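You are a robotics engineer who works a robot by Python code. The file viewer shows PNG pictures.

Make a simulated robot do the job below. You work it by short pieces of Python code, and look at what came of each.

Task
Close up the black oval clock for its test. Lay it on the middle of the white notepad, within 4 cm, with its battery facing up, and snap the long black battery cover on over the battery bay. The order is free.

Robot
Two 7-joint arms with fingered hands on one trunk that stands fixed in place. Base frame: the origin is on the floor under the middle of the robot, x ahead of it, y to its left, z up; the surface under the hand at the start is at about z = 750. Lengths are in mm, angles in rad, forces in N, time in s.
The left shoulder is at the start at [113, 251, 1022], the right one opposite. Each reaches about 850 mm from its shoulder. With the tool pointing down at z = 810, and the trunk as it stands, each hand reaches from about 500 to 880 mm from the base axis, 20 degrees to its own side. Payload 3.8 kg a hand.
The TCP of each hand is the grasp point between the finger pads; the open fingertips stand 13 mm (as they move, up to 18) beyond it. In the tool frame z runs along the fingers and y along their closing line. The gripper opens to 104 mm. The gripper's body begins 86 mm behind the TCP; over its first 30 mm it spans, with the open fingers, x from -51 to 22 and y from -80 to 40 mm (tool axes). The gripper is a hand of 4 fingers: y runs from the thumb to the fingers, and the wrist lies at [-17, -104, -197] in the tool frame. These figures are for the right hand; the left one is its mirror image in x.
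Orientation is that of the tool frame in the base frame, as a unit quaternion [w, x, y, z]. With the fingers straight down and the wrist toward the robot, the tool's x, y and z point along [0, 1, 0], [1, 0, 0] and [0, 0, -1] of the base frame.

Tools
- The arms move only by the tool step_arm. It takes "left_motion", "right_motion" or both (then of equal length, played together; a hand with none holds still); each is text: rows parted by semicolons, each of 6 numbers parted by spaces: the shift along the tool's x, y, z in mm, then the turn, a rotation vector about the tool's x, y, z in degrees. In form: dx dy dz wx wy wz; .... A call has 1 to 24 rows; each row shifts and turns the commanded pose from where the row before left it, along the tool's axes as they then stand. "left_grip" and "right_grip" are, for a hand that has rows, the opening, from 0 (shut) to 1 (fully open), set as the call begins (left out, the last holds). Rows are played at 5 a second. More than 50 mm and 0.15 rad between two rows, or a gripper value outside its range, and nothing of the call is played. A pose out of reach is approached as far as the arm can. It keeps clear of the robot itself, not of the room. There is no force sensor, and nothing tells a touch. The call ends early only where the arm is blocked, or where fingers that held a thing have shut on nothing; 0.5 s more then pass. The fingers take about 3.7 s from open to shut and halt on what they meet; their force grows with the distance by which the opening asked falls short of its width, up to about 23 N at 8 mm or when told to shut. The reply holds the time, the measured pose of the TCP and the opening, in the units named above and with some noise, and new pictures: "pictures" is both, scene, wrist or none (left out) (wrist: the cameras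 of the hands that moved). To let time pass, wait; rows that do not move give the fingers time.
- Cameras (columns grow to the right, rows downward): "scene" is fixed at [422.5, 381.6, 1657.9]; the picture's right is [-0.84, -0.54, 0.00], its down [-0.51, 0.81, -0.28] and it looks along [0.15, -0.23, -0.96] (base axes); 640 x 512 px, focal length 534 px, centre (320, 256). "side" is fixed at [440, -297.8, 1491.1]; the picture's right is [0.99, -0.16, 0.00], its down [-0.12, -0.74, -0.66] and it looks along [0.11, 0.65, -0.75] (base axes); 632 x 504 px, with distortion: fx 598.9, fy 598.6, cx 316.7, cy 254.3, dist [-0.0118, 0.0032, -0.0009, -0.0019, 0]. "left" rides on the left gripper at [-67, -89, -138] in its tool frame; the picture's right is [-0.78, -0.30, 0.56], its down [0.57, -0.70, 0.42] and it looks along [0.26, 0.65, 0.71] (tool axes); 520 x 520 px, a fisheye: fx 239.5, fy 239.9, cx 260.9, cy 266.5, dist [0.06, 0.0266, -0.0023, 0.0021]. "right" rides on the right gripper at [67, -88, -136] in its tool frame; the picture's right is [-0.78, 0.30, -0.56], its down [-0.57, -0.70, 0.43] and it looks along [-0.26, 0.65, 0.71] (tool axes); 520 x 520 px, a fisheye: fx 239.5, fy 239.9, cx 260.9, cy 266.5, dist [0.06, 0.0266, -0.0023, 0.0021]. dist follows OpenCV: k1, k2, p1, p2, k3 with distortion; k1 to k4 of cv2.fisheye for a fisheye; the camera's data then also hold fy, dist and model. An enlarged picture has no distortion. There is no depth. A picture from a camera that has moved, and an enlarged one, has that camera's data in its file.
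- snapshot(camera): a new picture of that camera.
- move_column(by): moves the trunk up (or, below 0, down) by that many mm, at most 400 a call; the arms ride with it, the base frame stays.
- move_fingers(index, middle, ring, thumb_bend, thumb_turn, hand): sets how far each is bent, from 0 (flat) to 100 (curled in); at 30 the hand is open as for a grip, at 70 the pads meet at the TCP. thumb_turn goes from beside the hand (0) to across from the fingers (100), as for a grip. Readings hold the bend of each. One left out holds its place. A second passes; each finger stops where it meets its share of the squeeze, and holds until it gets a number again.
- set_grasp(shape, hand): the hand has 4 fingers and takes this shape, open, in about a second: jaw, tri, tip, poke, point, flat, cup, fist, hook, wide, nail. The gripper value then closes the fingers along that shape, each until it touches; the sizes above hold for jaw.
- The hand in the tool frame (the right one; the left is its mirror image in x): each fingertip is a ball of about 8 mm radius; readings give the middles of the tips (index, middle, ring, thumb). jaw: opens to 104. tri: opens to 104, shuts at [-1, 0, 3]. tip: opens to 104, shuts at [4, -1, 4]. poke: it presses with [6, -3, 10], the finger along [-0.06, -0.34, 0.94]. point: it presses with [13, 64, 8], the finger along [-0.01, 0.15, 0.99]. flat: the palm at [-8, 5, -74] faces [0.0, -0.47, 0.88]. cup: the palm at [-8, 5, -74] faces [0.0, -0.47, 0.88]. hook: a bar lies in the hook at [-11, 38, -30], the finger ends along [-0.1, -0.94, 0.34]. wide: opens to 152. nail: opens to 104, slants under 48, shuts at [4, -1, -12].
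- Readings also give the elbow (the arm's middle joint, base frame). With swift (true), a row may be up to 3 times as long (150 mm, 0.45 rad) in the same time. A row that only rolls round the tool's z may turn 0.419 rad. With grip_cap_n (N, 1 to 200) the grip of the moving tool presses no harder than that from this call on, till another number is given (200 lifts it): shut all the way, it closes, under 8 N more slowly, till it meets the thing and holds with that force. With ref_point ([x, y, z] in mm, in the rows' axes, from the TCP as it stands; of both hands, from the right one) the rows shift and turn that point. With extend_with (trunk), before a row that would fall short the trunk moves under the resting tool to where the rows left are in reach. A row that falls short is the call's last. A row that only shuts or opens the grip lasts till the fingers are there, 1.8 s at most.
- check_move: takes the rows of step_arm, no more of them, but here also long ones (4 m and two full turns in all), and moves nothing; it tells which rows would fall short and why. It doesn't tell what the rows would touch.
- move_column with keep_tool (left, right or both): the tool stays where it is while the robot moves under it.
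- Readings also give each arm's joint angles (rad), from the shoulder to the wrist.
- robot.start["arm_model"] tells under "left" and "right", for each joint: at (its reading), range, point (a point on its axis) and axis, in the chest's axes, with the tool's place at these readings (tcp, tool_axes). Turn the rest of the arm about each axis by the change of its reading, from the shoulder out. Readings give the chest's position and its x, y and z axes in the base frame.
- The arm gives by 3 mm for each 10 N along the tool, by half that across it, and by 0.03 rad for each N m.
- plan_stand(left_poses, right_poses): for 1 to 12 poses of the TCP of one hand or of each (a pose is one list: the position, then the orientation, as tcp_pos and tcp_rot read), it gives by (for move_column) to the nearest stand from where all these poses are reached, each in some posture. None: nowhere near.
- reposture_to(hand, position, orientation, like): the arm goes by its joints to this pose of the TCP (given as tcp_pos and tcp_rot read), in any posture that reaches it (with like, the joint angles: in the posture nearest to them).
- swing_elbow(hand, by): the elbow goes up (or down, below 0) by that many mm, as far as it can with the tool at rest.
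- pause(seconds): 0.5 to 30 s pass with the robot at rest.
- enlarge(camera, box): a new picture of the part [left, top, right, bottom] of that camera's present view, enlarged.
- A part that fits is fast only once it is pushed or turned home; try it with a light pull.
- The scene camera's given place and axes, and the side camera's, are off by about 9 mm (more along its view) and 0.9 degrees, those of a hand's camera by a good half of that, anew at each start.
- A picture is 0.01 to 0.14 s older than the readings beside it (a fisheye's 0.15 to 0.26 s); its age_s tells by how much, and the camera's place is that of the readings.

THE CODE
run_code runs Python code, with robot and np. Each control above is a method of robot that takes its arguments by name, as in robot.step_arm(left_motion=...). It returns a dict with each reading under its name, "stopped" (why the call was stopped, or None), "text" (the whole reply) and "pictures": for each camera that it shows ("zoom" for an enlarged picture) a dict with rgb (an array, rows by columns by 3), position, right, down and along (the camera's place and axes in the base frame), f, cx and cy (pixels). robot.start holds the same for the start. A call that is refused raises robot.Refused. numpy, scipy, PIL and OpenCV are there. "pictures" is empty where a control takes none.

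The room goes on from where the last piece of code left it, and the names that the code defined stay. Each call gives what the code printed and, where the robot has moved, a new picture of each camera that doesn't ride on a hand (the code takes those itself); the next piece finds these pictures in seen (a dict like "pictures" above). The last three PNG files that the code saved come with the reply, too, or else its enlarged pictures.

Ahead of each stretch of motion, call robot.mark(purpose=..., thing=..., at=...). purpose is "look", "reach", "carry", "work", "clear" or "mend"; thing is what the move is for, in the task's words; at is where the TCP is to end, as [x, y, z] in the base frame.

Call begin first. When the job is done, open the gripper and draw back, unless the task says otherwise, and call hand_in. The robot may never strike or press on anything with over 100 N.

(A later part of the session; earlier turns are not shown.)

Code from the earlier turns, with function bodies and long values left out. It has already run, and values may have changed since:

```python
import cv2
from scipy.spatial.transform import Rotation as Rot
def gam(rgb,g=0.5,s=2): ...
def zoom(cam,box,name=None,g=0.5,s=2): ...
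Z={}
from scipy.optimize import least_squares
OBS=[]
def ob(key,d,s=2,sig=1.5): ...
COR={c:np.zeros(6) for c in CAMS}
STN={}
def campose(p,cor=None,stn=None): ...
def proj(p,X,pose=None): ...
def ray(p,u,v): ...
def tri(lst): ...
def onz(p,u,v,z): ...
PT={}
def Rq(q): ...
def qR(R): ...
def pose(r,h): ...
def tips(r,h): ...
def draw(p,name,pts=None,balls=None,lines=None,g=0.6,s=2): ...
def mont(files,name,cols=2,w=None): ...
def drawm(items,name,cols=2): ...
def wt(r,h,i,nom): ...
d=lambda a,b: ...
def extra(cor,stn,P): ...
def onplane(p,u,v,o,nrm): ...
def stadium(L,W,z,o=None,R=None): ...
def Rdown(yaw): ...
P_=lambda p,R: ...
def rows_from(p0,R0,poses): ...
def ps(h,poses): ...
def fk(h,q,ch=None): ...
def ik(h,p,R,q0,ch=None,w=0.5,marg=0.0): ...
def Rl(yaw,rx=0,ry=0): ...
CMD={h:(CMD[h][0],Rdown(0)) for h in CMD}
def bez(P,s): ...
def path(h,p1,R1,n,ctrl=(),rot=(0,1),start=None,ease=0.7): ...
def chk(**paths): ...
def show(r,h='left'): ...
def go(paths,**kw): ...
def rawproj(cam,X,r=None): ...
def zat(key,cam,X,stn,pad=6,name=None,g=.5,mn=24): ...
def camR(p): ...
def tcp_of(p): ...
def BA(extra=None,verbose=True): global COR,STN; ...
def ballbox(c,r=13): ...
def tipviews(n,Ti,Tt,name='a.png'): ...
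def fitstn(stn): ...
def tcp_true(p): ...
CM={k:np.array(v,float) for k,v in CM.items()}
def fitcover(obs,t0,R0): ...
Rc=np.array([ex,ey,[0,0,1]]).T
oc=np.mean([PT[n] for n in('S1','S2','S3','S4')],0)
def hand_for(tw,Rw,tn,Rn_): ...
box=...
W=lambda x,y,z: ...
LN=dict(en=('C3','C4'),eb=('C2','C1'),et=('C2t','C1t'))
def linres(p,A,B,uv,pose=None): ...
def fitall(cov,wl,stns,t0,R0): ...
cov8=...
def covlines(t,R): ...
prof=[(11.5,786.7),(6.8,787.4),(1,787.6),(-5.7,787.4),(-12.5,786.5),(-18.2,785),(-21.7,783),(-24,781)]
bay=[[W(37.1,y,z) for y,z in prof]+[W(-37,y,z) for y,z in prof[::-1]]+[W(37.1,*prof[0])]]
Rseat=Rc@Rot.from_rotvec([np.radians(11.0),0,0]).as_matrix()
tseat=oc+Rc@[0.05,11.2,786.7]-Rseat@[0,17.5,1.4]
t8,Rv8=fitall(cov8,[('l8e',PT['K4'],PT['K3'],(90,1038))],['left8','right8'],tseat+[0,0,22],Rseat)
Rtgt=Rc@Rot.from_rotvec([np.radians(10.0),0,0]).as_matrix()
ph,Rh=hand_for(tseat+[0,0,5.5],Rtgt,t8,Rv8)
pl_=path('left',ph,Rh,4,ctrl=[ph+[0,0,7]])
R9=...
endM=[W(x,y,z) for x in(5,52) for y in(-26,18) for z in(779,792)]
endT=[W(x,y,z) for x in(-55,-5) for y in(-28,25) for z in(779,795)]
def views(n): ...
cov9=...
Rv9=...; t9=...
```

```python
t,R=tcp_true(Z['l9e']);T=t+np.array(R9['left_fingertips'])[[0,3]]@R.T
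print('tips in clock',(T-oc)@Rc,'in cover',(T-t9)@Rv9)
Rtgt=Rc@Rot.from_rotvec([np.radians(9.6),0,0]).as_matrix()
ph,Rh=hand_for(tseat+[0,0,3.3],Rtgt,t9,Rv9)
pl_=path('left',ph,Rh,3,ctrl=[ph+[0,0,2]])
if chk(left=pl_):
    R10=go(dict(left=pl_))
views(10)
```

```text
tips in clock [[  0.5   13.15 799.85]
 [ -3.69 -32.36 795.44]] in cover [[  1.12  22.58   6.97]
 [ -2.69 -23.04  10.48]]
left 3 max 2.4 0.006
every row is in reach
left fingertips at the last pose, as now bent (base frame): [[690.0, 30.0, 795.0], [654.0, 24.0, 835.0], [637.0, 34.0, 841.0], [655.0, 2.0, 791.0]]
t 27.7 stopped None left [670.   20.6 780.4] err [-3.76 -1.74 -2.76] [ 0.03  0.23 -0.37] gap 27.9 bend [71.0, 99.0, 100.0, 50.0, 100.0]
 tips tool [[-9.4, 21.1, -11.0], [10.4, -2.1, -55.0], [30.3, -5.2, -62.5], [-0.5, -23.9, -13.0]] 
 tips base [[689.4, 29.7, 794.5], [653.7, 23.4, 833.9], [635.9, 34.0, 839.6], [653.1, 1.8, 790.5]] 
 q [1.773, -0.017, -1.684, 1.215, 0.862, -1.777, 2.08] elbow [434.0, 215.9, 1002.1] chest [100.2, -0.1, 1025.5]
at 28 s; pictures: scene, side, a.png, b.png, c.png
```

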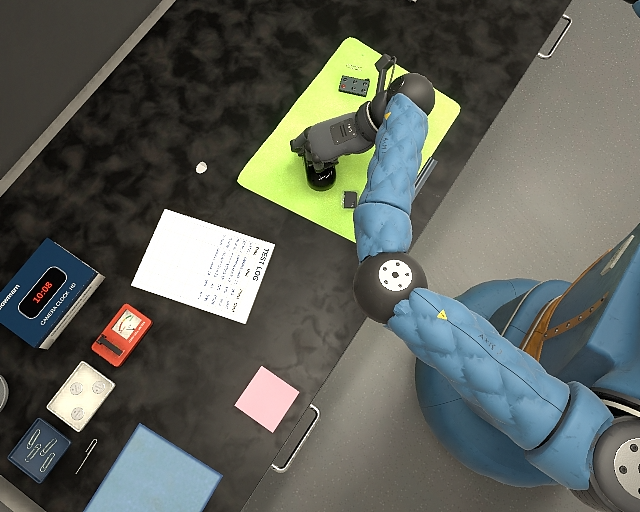

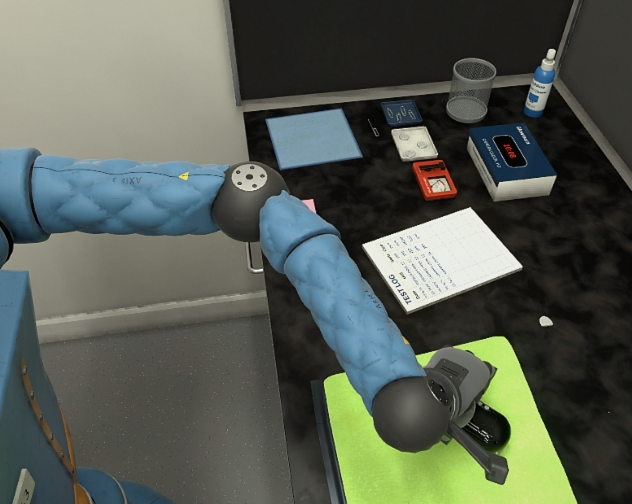

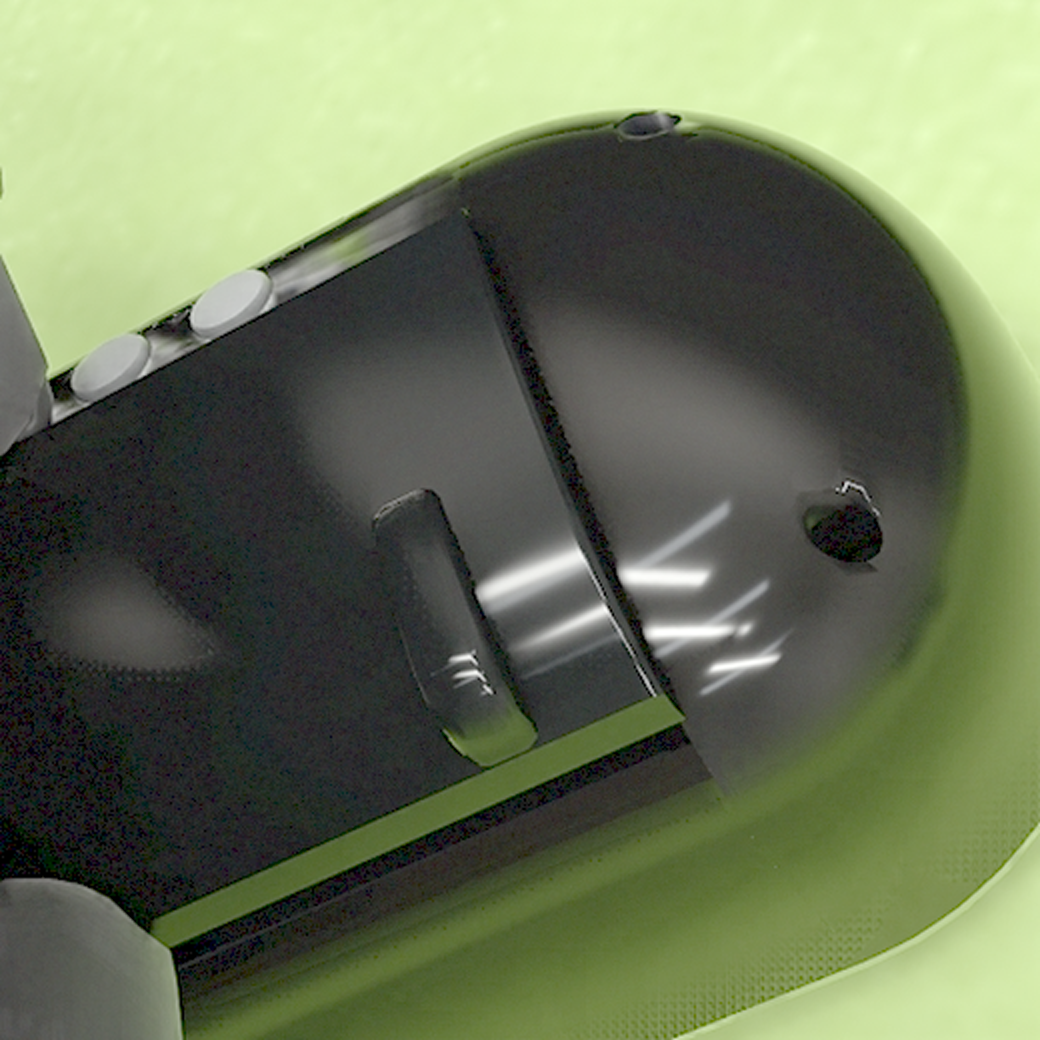

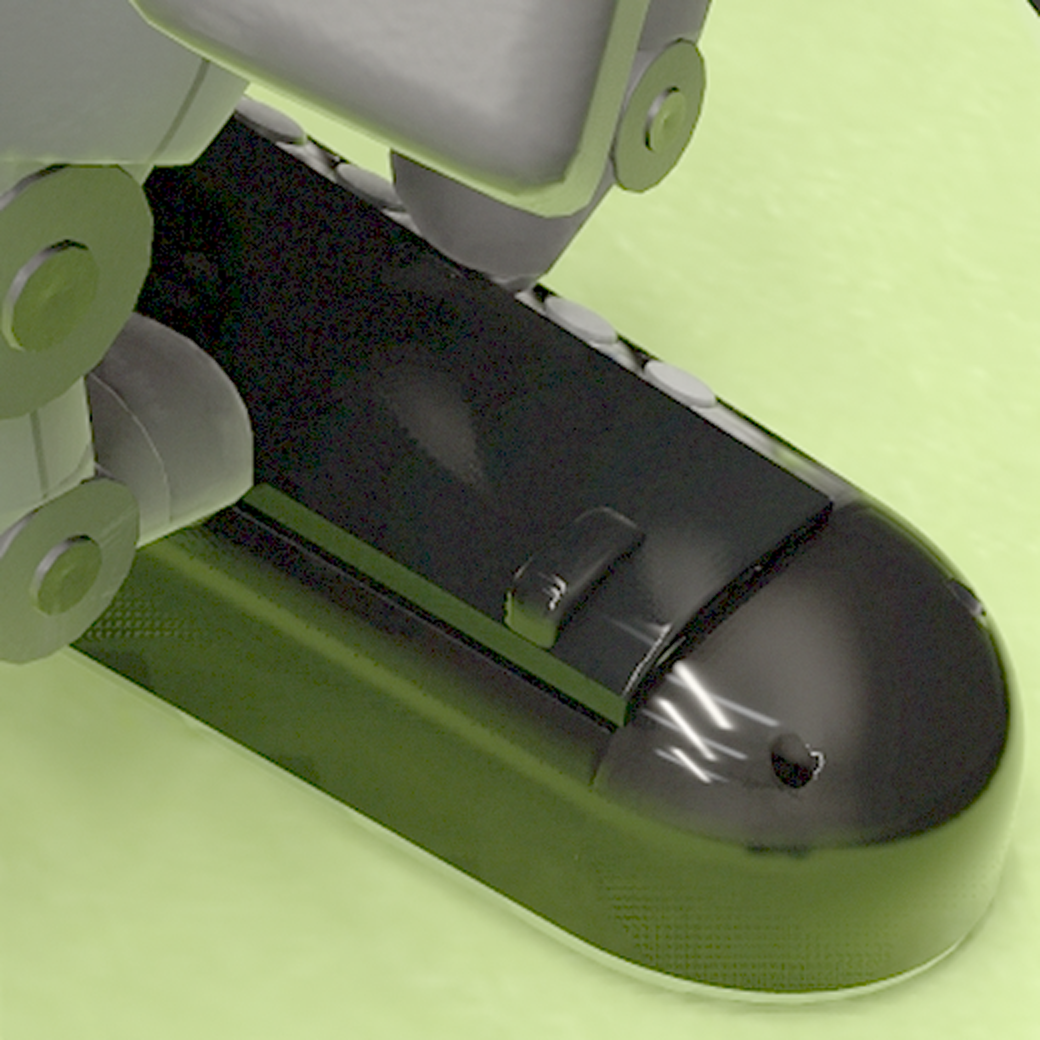

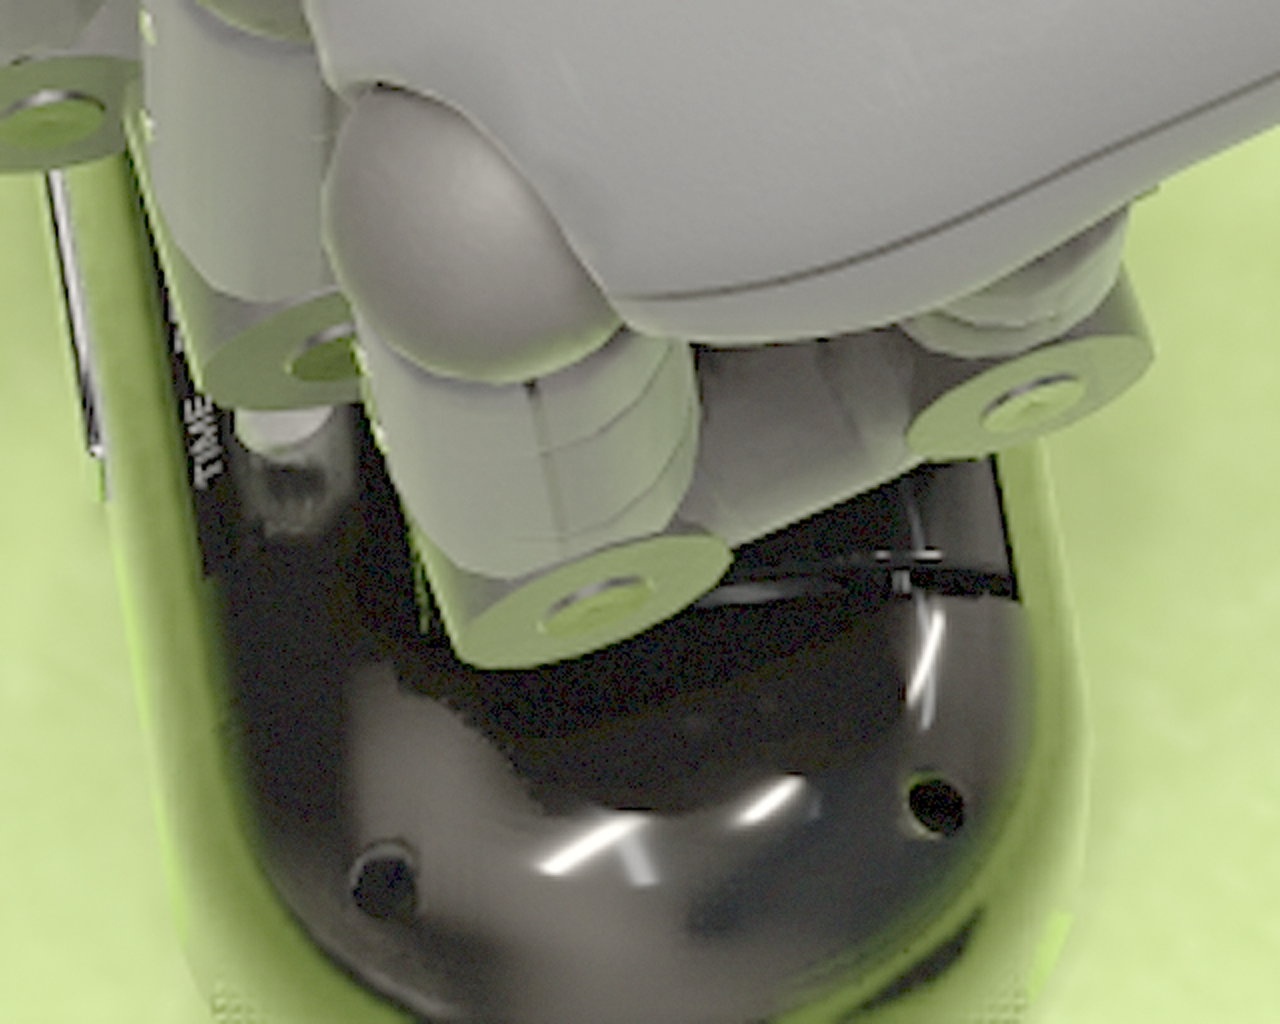

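```python
ob('l10e',dict(S3=(648,125),S4=(843,526),K3=(690,738)),sig=4);ob('l10e',dict(B5=(230,301),B4=(110,365)),sig=3)
ob('r10e',dict(S4=(791,761),S3=(967,598),K3=(616,727)),sig=4);ob('r10e',dict(B5=(680,381),B4=(582,317)),sig=4)
cov10=dict(l10e=[('en',(50,426)),('C4',(462,207)),('et',(150,925)),('C1t',(667,693)),('eb',(172,950)),('C1',(686,720))],
 r10e=[('en',(235,115)),('C4',(832,501)),('et',(259,483)),('C1t',(626,698)),('eb',(243,500)),('C1',(624,727))],
 sc10=[('C2t',(1008,568)),('et',(990,460)),('en',(418,610))])
t10,Rv10=fitall(cov10,[('l10e',PT['K4'],PT['K3'],(178,968))],['left10','right10'],tseat+[0,0,3],Rseat)
draw(Z['l10e'],'a.png',lines=covlines(t10,Rv10)+bay,g=.4);draw(Z['sd10'],'b.png',g=.4);draw(Z['sc10'],'c.png',lines=covlines(t10,Rv10)+bay,g=.4)
def shift(a,b,sl):
    A=cv2.cvtColor(Z[a]['rgb'],cv2.COLOR_RGB2GRAY).astype(np.float32)[sl];B=cv2.cvtColor(Z[b]['rgb'],cv2.COLOR_RGB2GRAY).astype(np.float32)[sl]
    M=np.eye(2,3,dtype=np.float32);cc,M=cv2.findTransformECC(A,B,M,cv2.MOTION_TRANSLATION);return M[:,2]-[Z[b]['cx']-Z[a]['cx'],Z[b]['cy']-Z[a]['cy']],Z[a]['f']
print(shift('sc9','sc10',np.s_[360:500,60:580]),shift('sd9','sd10',np.s_[200:500,400:620]))
```

```text
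res [-0.7  0.1  1.1 -0.5 -0.4  0.7  1.   0.7 -0.5 -0.9  0.3 -2.4  1.  -0.1  0.9  0.3 -0.5 -0.5 -1.6 -0.7  2.  -6.1 -0.4 -0.6  0.7  0.6  1.3  0.2 -0.9
 -0.7 -1.  -0.9  0.4  1.3  0.3 -0.4 -0.3  2.4  0.1  0.2 -0.5  0.2  0.5]
 sd [0.17 0.17 0.25] [0.44 0.46 0.26]
left10 [ 0.97 -0.13 -1.86] [ 0.03 -0.01  0.01]
right10 [-0.38  0.21 -0.52] [ 0.02 -0.03 -0.04]
offset from seat (clock axes) [0.71 0.17 3.47] [-0.98 -0.52 -0.24]
  C4 [ 37.49  11.3  790.22]
  C3 [-35.91  11.6  789.55]
  C1t [ 37.39 -22.95 785.79]
  C2t [-36.01 -22.65 785.13]
(array([-0.65, -1.08]), 8048.3) (array([ 1.4 , -0.22]), 5743.5)
at 28 s; pictures: a.png, b.png, c.png
```

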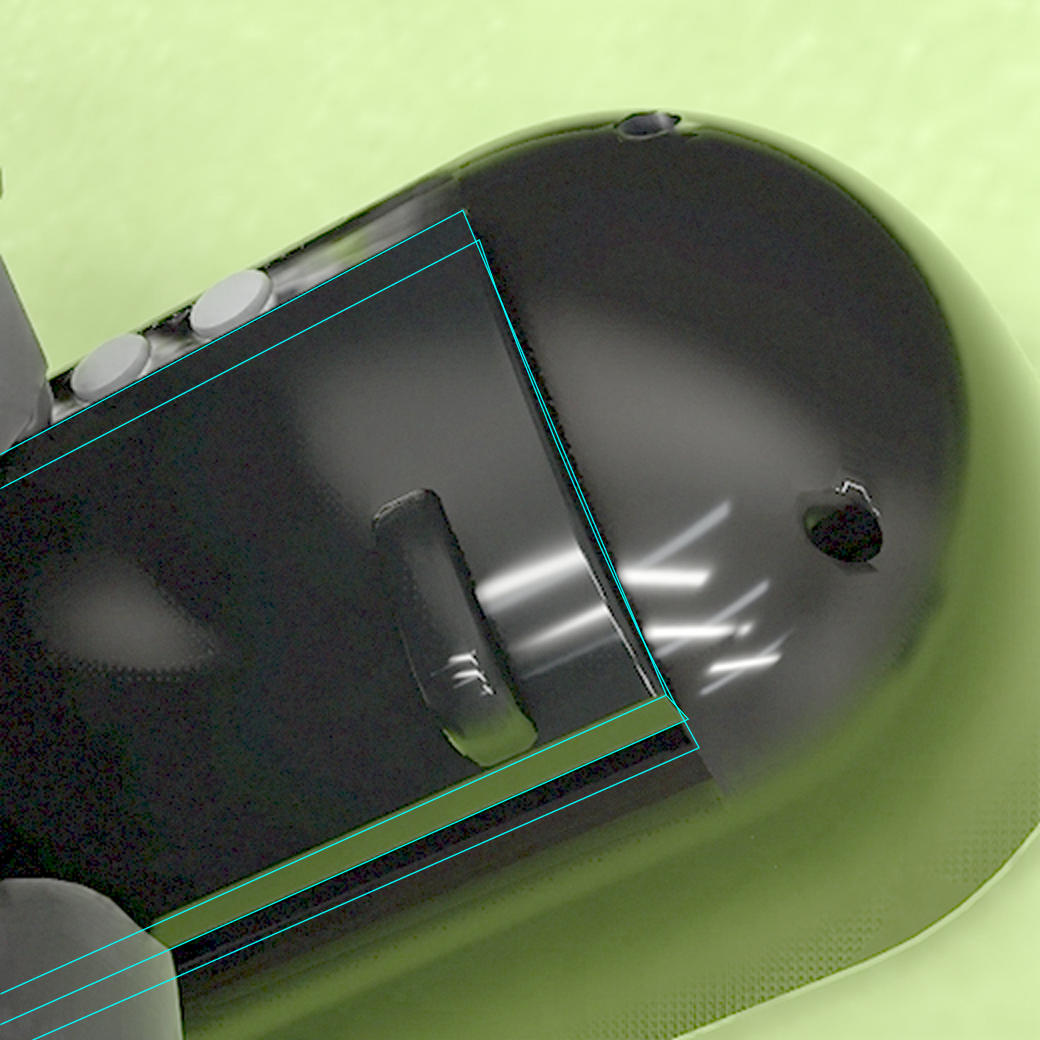

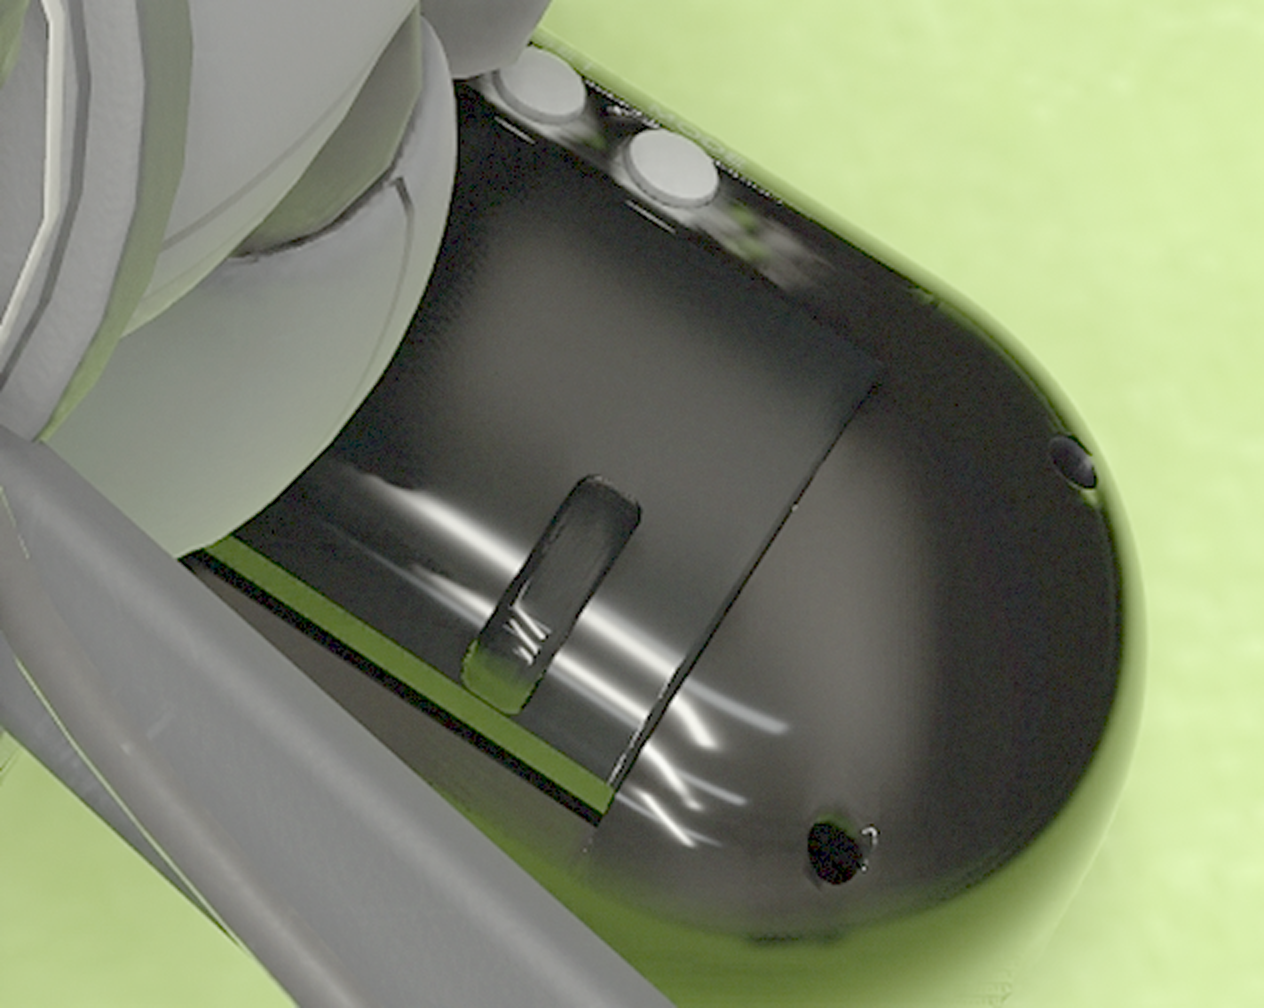

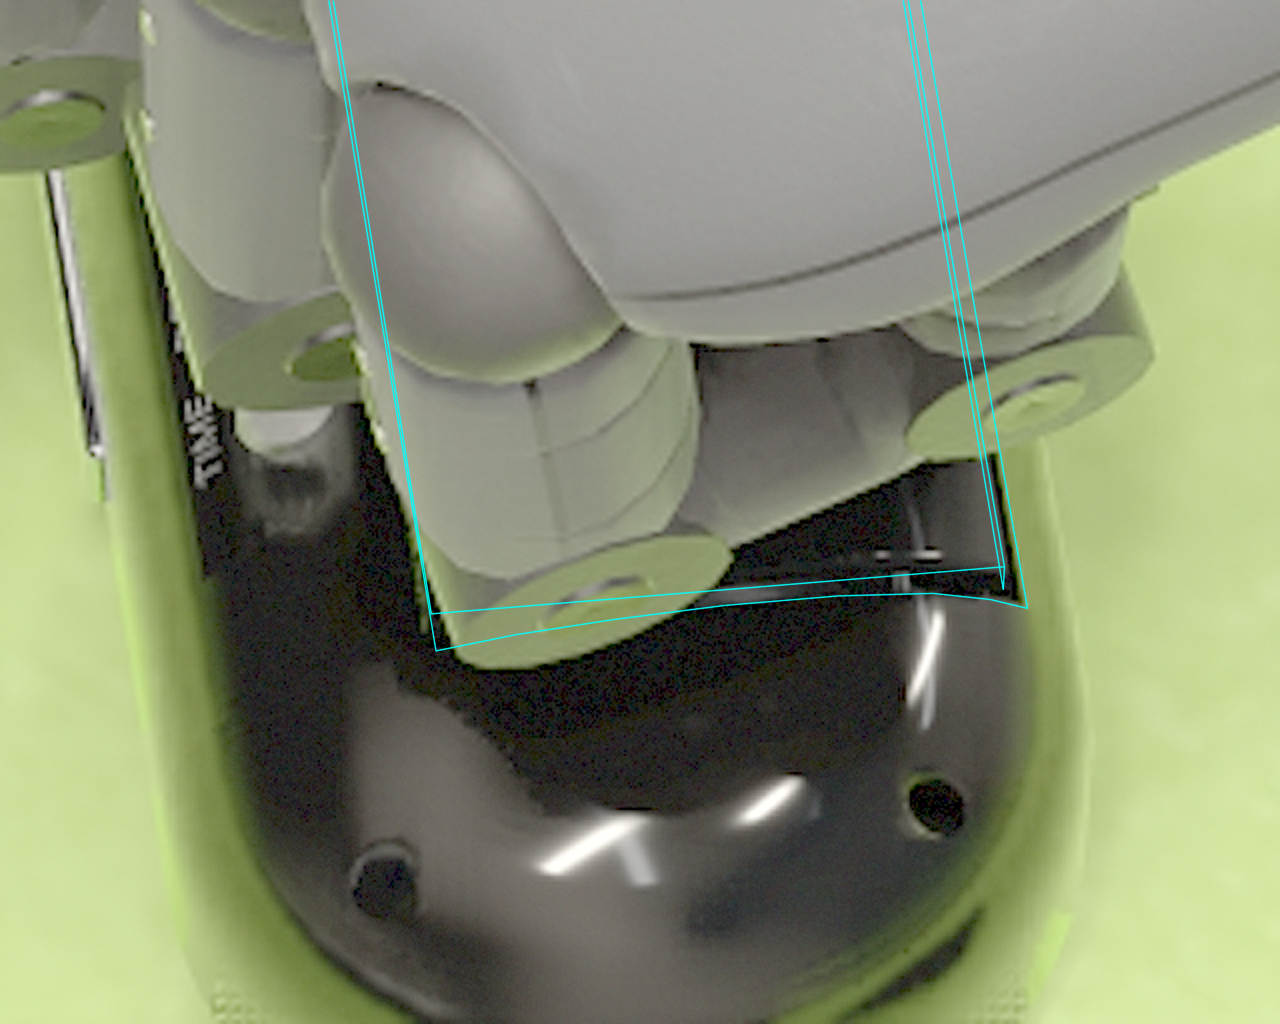

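```python
pc,Rcm=CMD['left']
p1=pc+Rc@[-0.6,-0.3,0.2]
go(dict(left=[(p1,Rcm)]))
R11=go(dict(left=[(p1,Rcm)]),left_grip=0.36)
views(11)
```

```text
t 28.0 stopped None left [670.   20.5 780.3] err [-3.13 -2.08 -3.06] [ 0.03  0.23 -0.37] gap 27.9 bend [71.0, 99.0, 100.0, 50.0, 100.0]
 tips tool [[-9.4, 21.1, -11.0], [10.4, -2.1, -55.0], [30.3, -5.2, -62.5], [-0.5, -23.9, -13.0]] 
 tips base [[689.4, 29.6, 794.4], [653.7, 23.3, 833.8], [635.9, 33.9, 839.5], [653.1, 1.7, 790.4]] 
 q [1.773, -0.017, -1.684, 1.215, 0.862, -1.777, 2.08] elbow [433.5, 215.8, 1000.9] chest [100.2, -0.2, 1025.5]
t 29.3 stopped None left [670.2  20.8 780.4] err [-2.93 -1.78 -2.96] [ 0.03  0.23 -0.37] gap 36.7 bend [66.0, 94.0, 96.0, 45.0, 100.0]
 tips tool [[-10.4, 25.8, -11.3], [11.2, -2.2, -46.6], [29.3, -7.3, -55.6], [-0.3, -27.9, -13.6]] 
 tips base [[693.3, 32.7, 795.4], [654.3, 24.5, 825.5], [636.3, 32.2, 832.6], [650.4, -0.9, 790.6]] 
 q [1.773, -0.017, -1.684, 1.215, 0.862, -1.777, 2.08] elbow [433.6, 215.0, 1000.0] chest [100.2, -0.2, 1025.5]
at 29 s; pictures: scene, side, a.png, b.png, c.png
```

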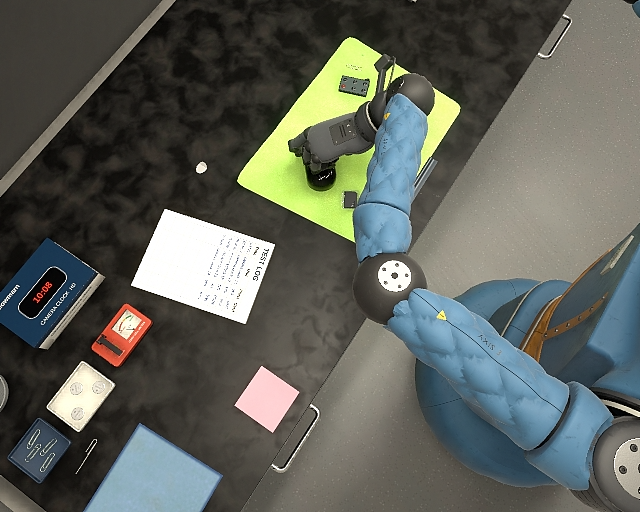

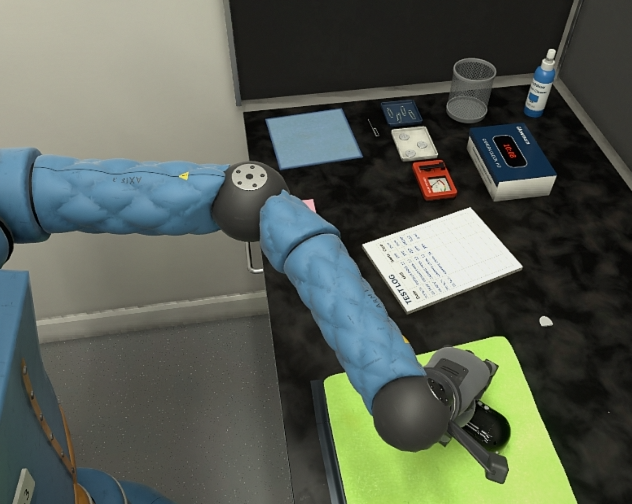

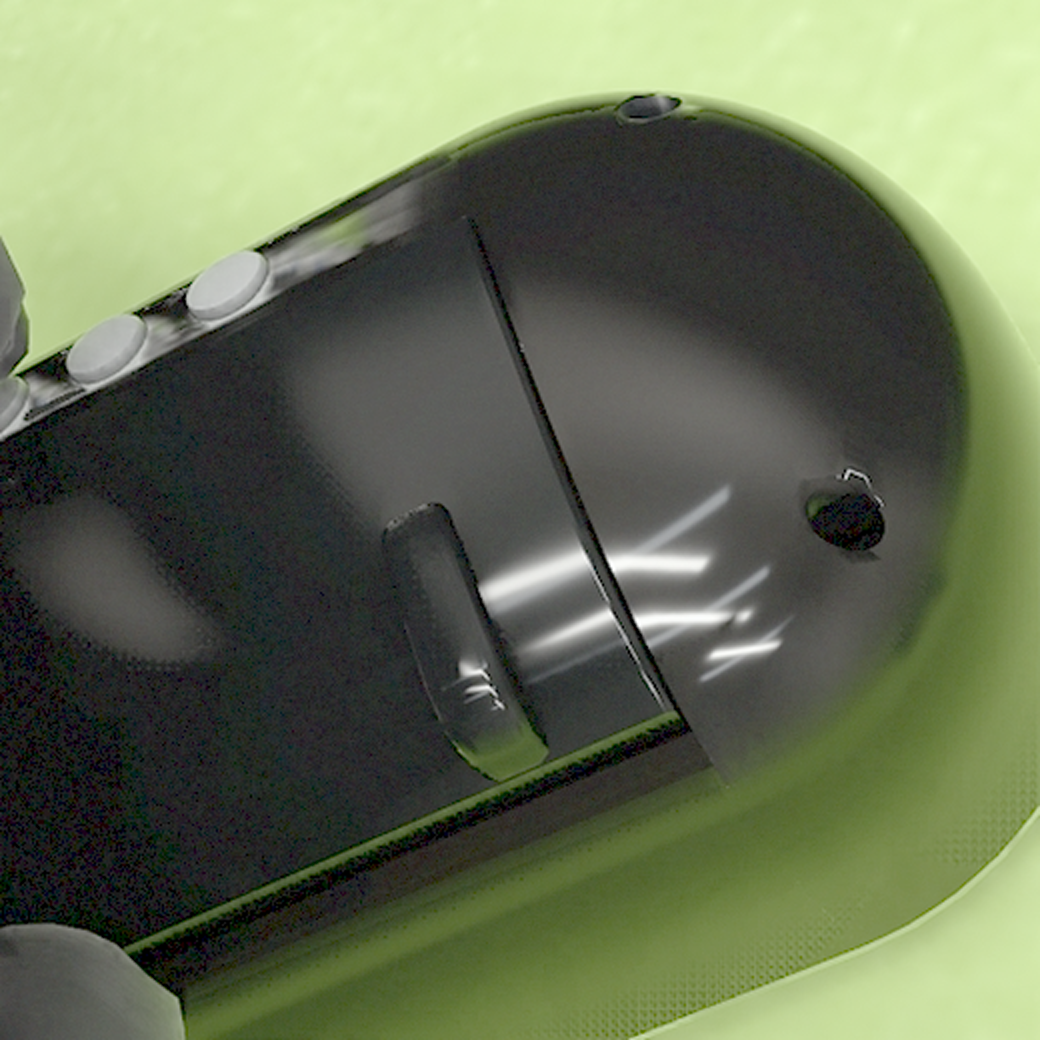

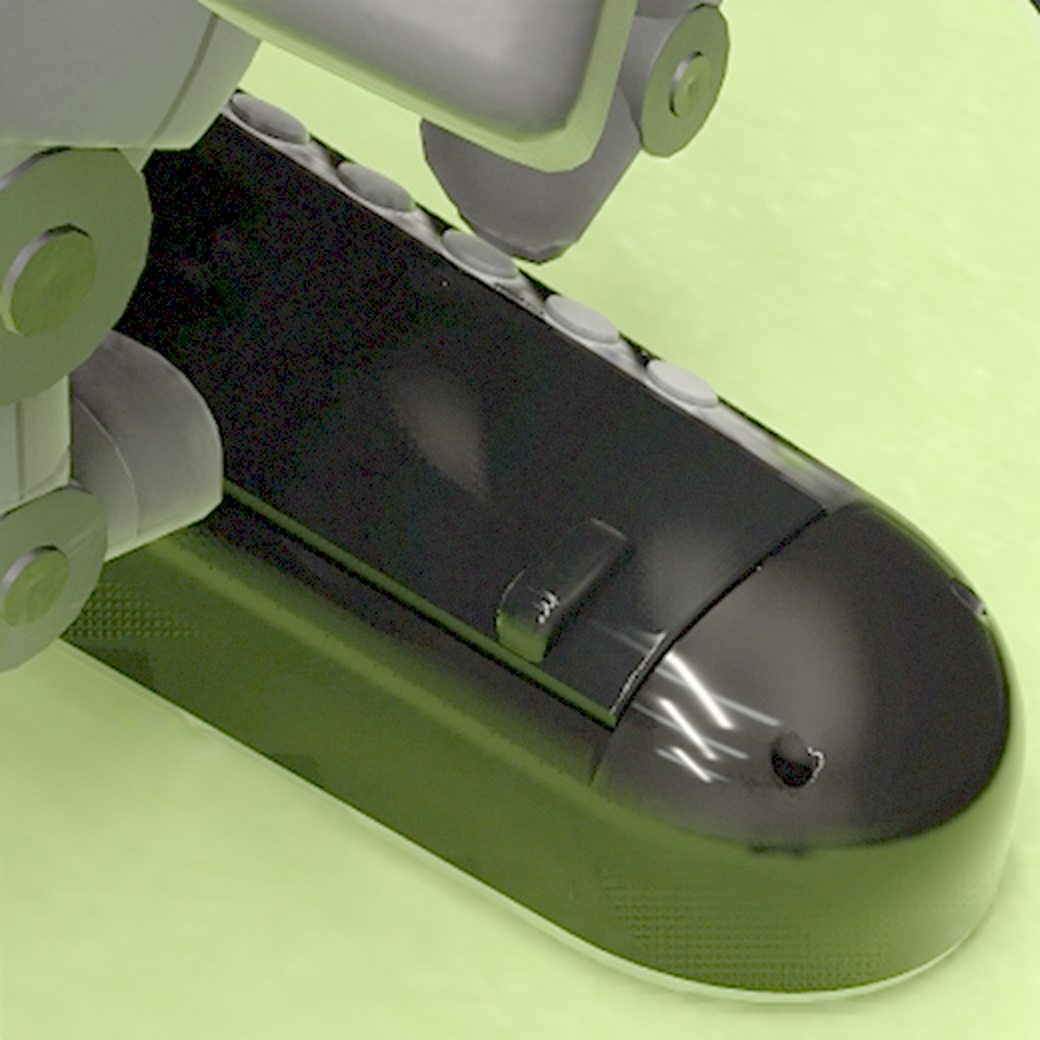

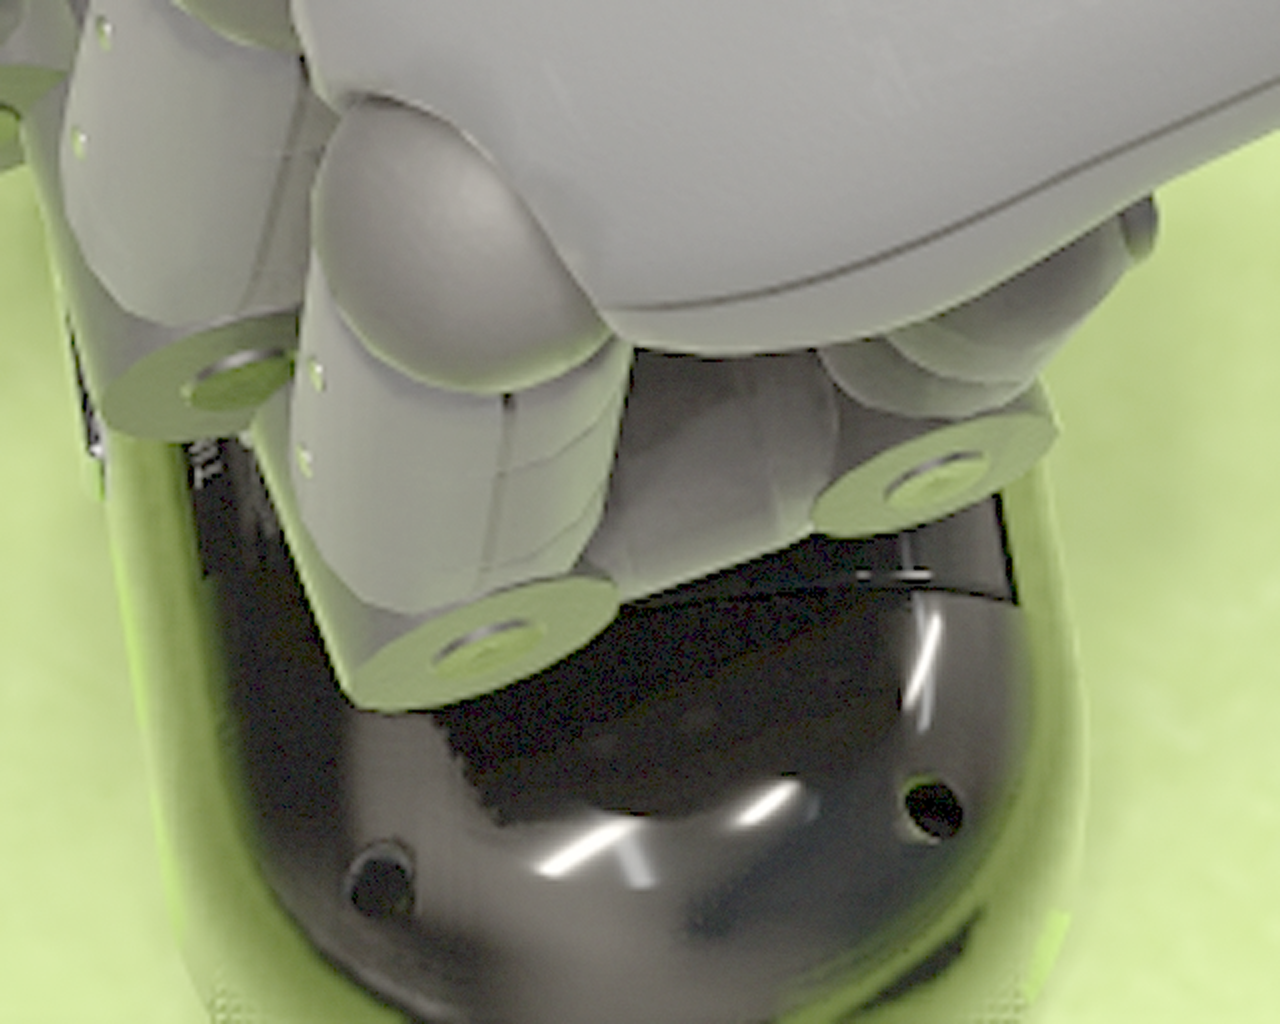

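```python
ob('l11e',dict(S3=(648,108),S4=(845,514),K3=(692,728)),sig=4);ob('l11e',dict(B5=(226,284),B4=(105,347)),sig=3)
ob('r11e',dict(S4=(791,760),S3=(968,597),K3=(616,727)),sig=4);ob('r11e',dict(B5=(682,381),B4=(582,317)),sig=4)
cov11=dict(l11e=[('en',(0,440)),('C4',(465,215)),('et',(125,946)),('C1t',(677,710))],
 r11e=[('en',(222,113)),('C4',(824,510)),('et',(224,480)),('C1t',(615,714))],
 sc11=[('C2t',(1008,590)),('et',(991,495))])
t11,Rv11=fitall(cov11,[],['left11','right11'],tseat+[0,0,1],Rseat)
pc,Rcm=CMD['left']
Rp=Rl(45,-10,0)
pk_t=np.array([-6,-3,10.]);spot=W(0,-5.5,788.4)
ptouch=spot-Rp@pk_t;print(ptouch)
pl_=path('left',ptouch+[0,0,16],Rp,5,ctrl=[pc+[0,0,22]],rot=(.2,1))
if chk(left=pl_):
    robot.mark(purpose='reach',thing='long black battery cover',at=ptouch.round(0).tolist())
    go(dict(left=pl_),grip_cap_n=200)
    R12=robot.set_grasp(shape='poke',hand='left');show(R12)
    print((tips(R12,'left')-oc)@Rc)
views(12)
zat('l12','left',box,12,name='c.png',g=.45,pad=0)
```

```text
res [-3.4 -0.2 -0.4  0.2 -0.5  0.3  0.3 -0.4 -2.6  0.5  0.   2.  -0.6 -1.   0.2 -0.3 -0.6  0.6 -0.   0.8 -0.6 -0.5 -0.6 -0.5 -0.4  0.4  1.1  0.  -0.5
 -0.2  1.9 -0.3 -0.1 -0.4 -0.1]
 sd [0.18 0.18 0.27] [0.53 0.53 0.29]
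left11 [ 0.9   0.32 -0.77] [-0.03  0.01 -0.08]
right11 [-0.1   0.76 -0.79] [ 0.05 -0.04 -0.02]
offset from seat (clock axes) [-0.01  0.09  1.96] [ 1.81  0.89 -0.21]
  C4 [ 36.88  11.01 788.62]
  C3 [-36.51  11.26 789.76]
  C1t [ 36.67 -22.99 782.53]
  C2t [-36.72 -22.73 783.67]
[670.94  21.05 798.77]
left 5 max 10.5 0.039
every row is in reach
left fingertips at the last pose, as now bent (base frame): [[692.0, 29.0, 828.0], [653.0, 19.0, 858.0], [636.0, 29.0, 866.0], [647.0, -1.0, 821.0]]
t 30.7 stopped None left [668.3  19.6 812.6] err [-2.64 -1.45 -2.17] [ 0.3  -0.06 -0.23] gap 37.7 bend [66.0, 93.0, 95.0, 45.0, 100.0]
 tips tool [[-10.4, 25.8, -11.3], [11.0, -2.8, -45.6], [29.9, -6.7, -53.6], [-0.3, -27.9, -13.6]] 
 tips base [[692.3, 28.6, 828.3], [652.9, 19.7, 857.0], [635.9, 29.4, 864.2], [647.3, -1.7, 821.0]] 
 q [1.831, -0.045, -1.686, 1.21, 0.871, -1.829, 1.972] elbow [433.4, 205.9, 1020.1] chest [100.2, -0.2, 1025.5]
t 32.3 stopped None left [668.2  19.6 812.3] err [-2.74 -1.45 -2.47] [ 0.19 -0.02 -0.24] gap 0.3 bend [73.0, 91.0, 91.0, 100.0, 84.0]
 tips tool [[-6.2, -6.8, -0.4], [10.8, -2.9, -43.6], [29.6, -6.7, -47.3], [-17.8, 3.3, -34.0]] 
 tips base [[667.8, 10.4, 811.5], [653.2, 19.8, 854.7], [636.8, 30.0, 857.7], [678.8, 5.0, 846.3]] 
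 q [1.831, -0.045, -1.686, 1.211, 0.871, -1.829, 1.974] elbow [433.4, 205.9, 1020.1] chest [100.2, -0.2, 1025.5]
[[ -0.38 -14.05 811.48]
 [-17.14 -18.46 854.73]
 [-35.75 -23.57 857.74]
 [ 11.13  -9.59 846.31]]
at 32 s; pictures: scene, side, a.png, b.png, c.png
```

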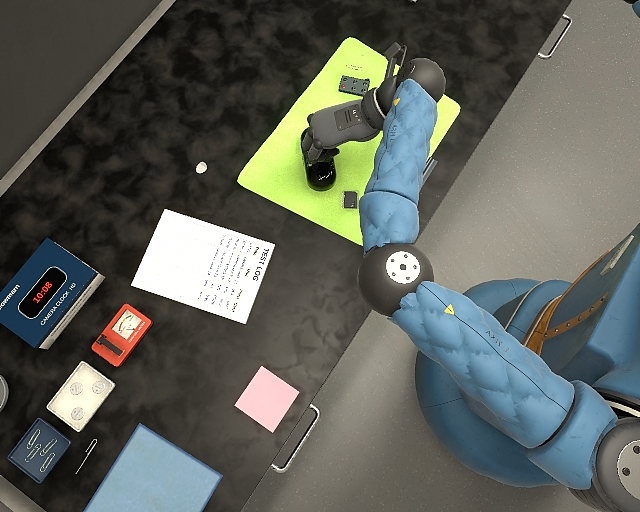

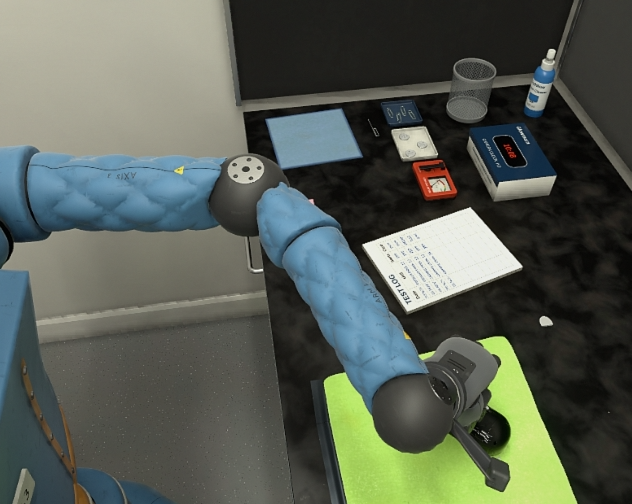

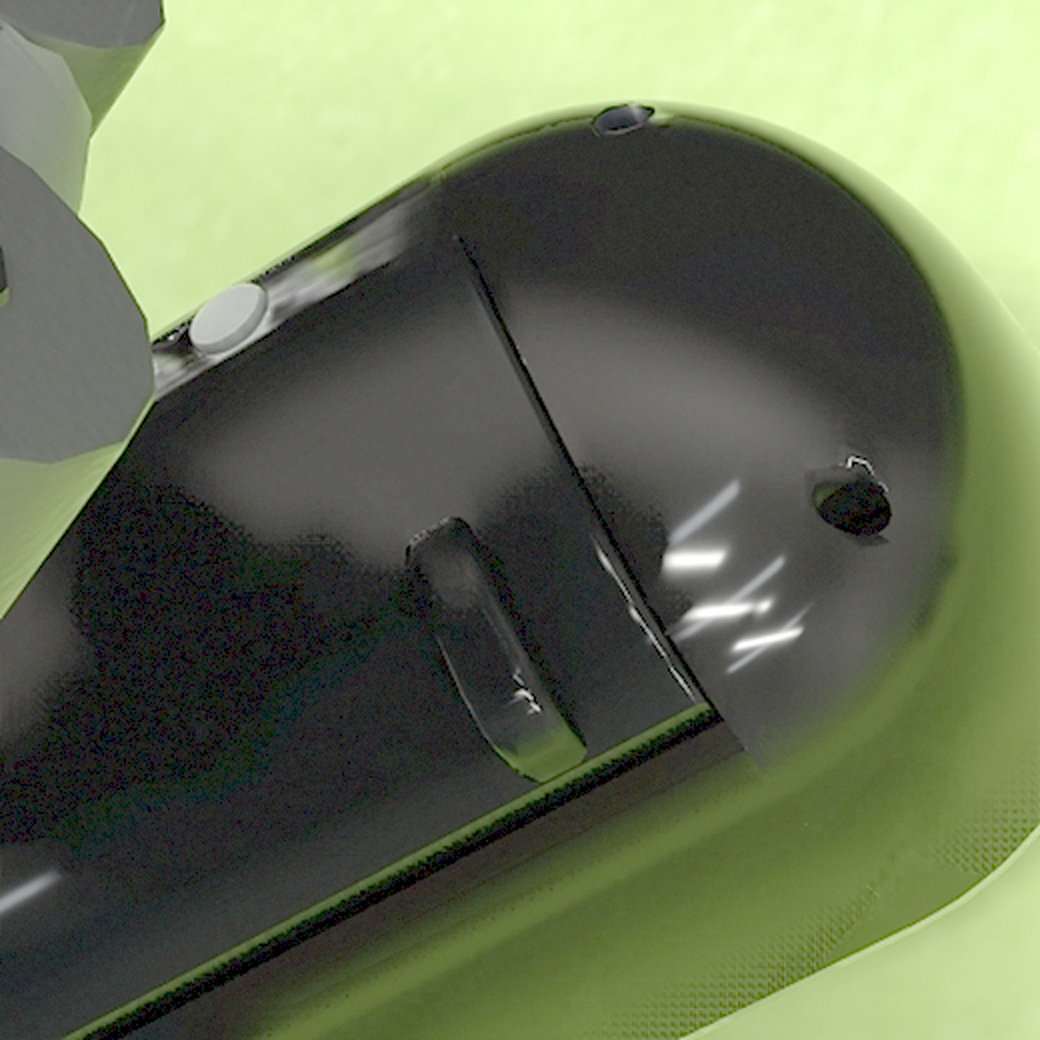

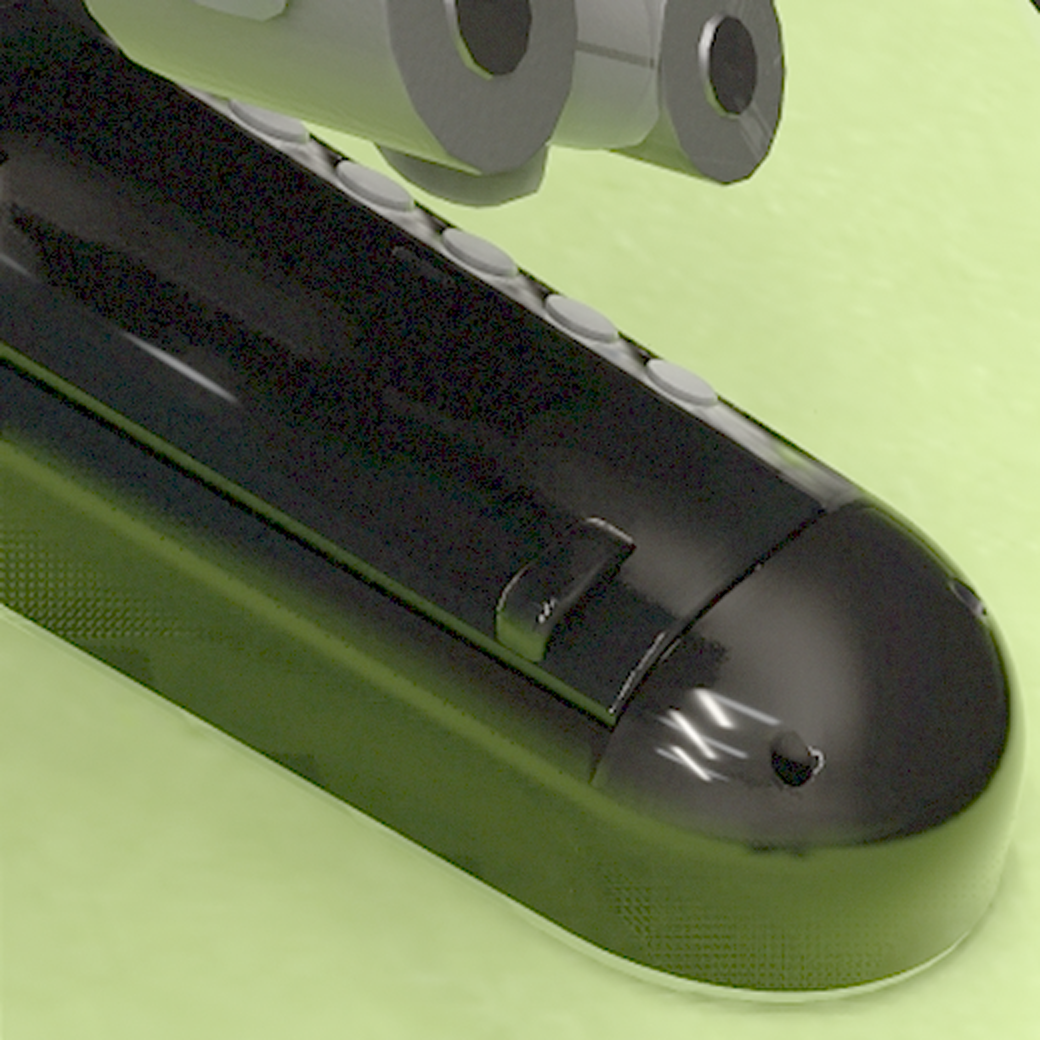

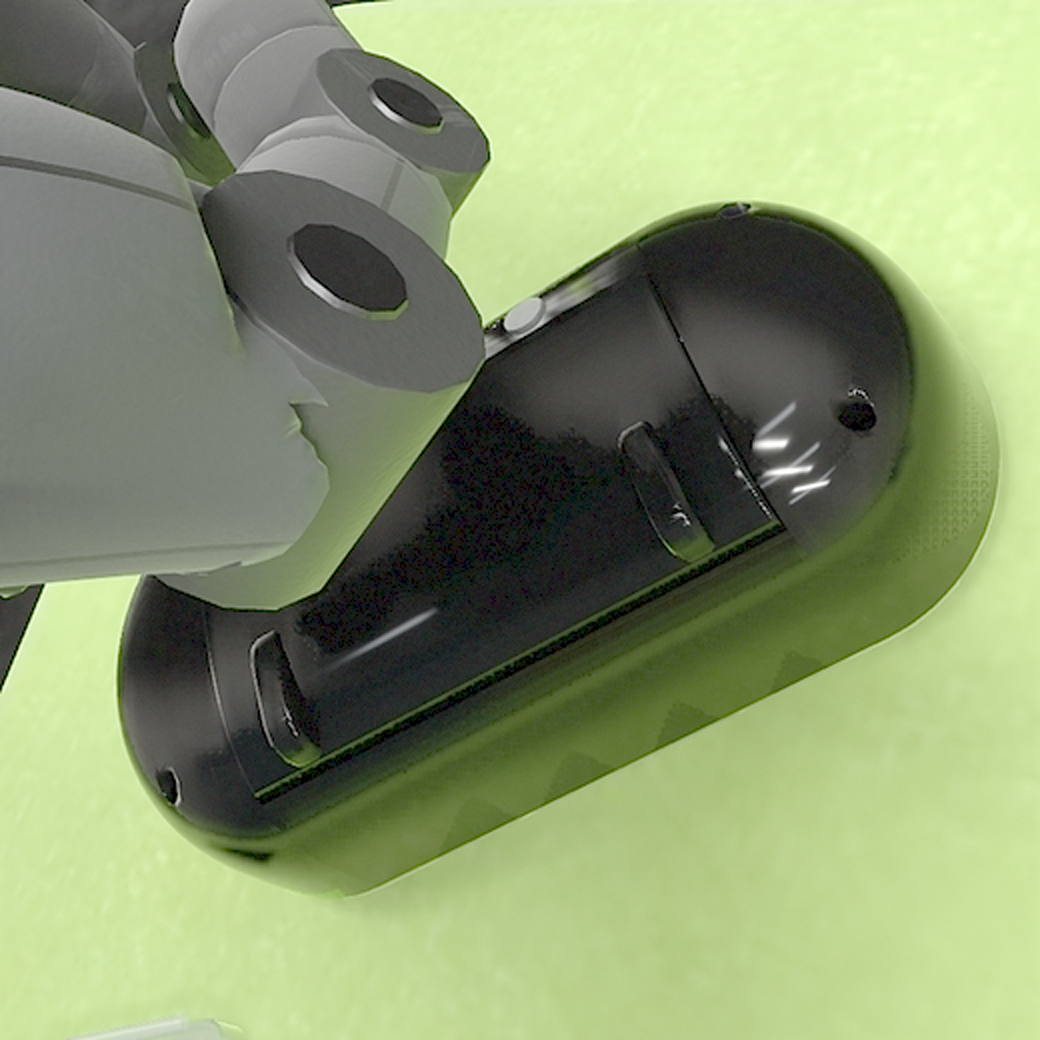

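```python
ob('l12e',dict(S3=(623,119),S4=(851,505),K3=(724,719),B5=(227,317)),sig=4);ob('l12',dict(S2=(168,786)),sig=3);fitstn('left12')
t,R=tcp_true(Z['l12e']);Ti=(t+R@R12['left_fingertips'][0]-oc)@Rc;print(Ti)
pc,Rcm=CMD['left']
ptouch=pc+Rc@(np.array([0,-5,789.2+7.5])-Ti);print(ptouch)
pl_=path('left',ptouch+[0,0,1.5],Rcm,3,ctrl=[ptouch+[0,0,10]],ease=.3)+[(ptouch+[0,0,-z],Rcm) for z in(1,3.5,6,7.5,7.5)]
if chk(left=pl_):
    robot.mark(purpose='work',thing='long black battery cover',at=(ptouch-[0,0,2]).round(0).tolist())
    R13=go(dict(left=pl_));print((tips(R13,'left')-oc)@Rc)
views(13)
zat('l13','left',box,13,name='c.png',g=.45,pad=0)
```

```text
left12 [ 0.25 -0.91 -0.43] [-0.04 -0.04 -0.22] res [-0.4  0.1  0.3 -0.5  0.1 -0.4 -0.5  0.1  0.5  1.2]
[  1.83 -13.83 812.04]
[676.21  28.37 799.42]
left 8 max 7.2 0.0
every row is in reach
left fingertips at the last pose, as now bent (base frame): [[673.0, 18.0, 789.0], [658.0, 27.0, 832.0], [642.0, 38.0, 835.0], [684.0, 12.0, 824.0]]
t 34.4 stopped None left [672.4  25.1 797.8] err [-3.81 -3.27  5.88] [ 0.02 -0.44 -0.27] gap 0.3 bend [70.0, 93.0, 95.0, 100.0, 92.0]
 tips tool [[-7.1, 0.9, 2.9], [10.5, -2.4, -46.2], [30.0, -6.9, -53.6], [-12.1, -7.5, -39.0]] 
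 tips base [[678.4, 21.0, 795.1], [657.3, 25.2, 842.8], [639.5, 35.1, 849.1], [670.6, 6.5, 834.9]] 
 q [1.801, -0.031, -1.696, 1.204, 0.84, -1.798, 1.979] elbow [433.3, 212.3, 1012.1] chest [97.0, -1.6, 1024.7]
[[ -0.99   0.95 795.15]
 [-18.37 -11.75 842.77]
 [-37.68 -18.23 849.14]
 [  4.39 -14.63 834.89]]
at 34 s; pictures: scene, side, a.png, b.png, c.png
```

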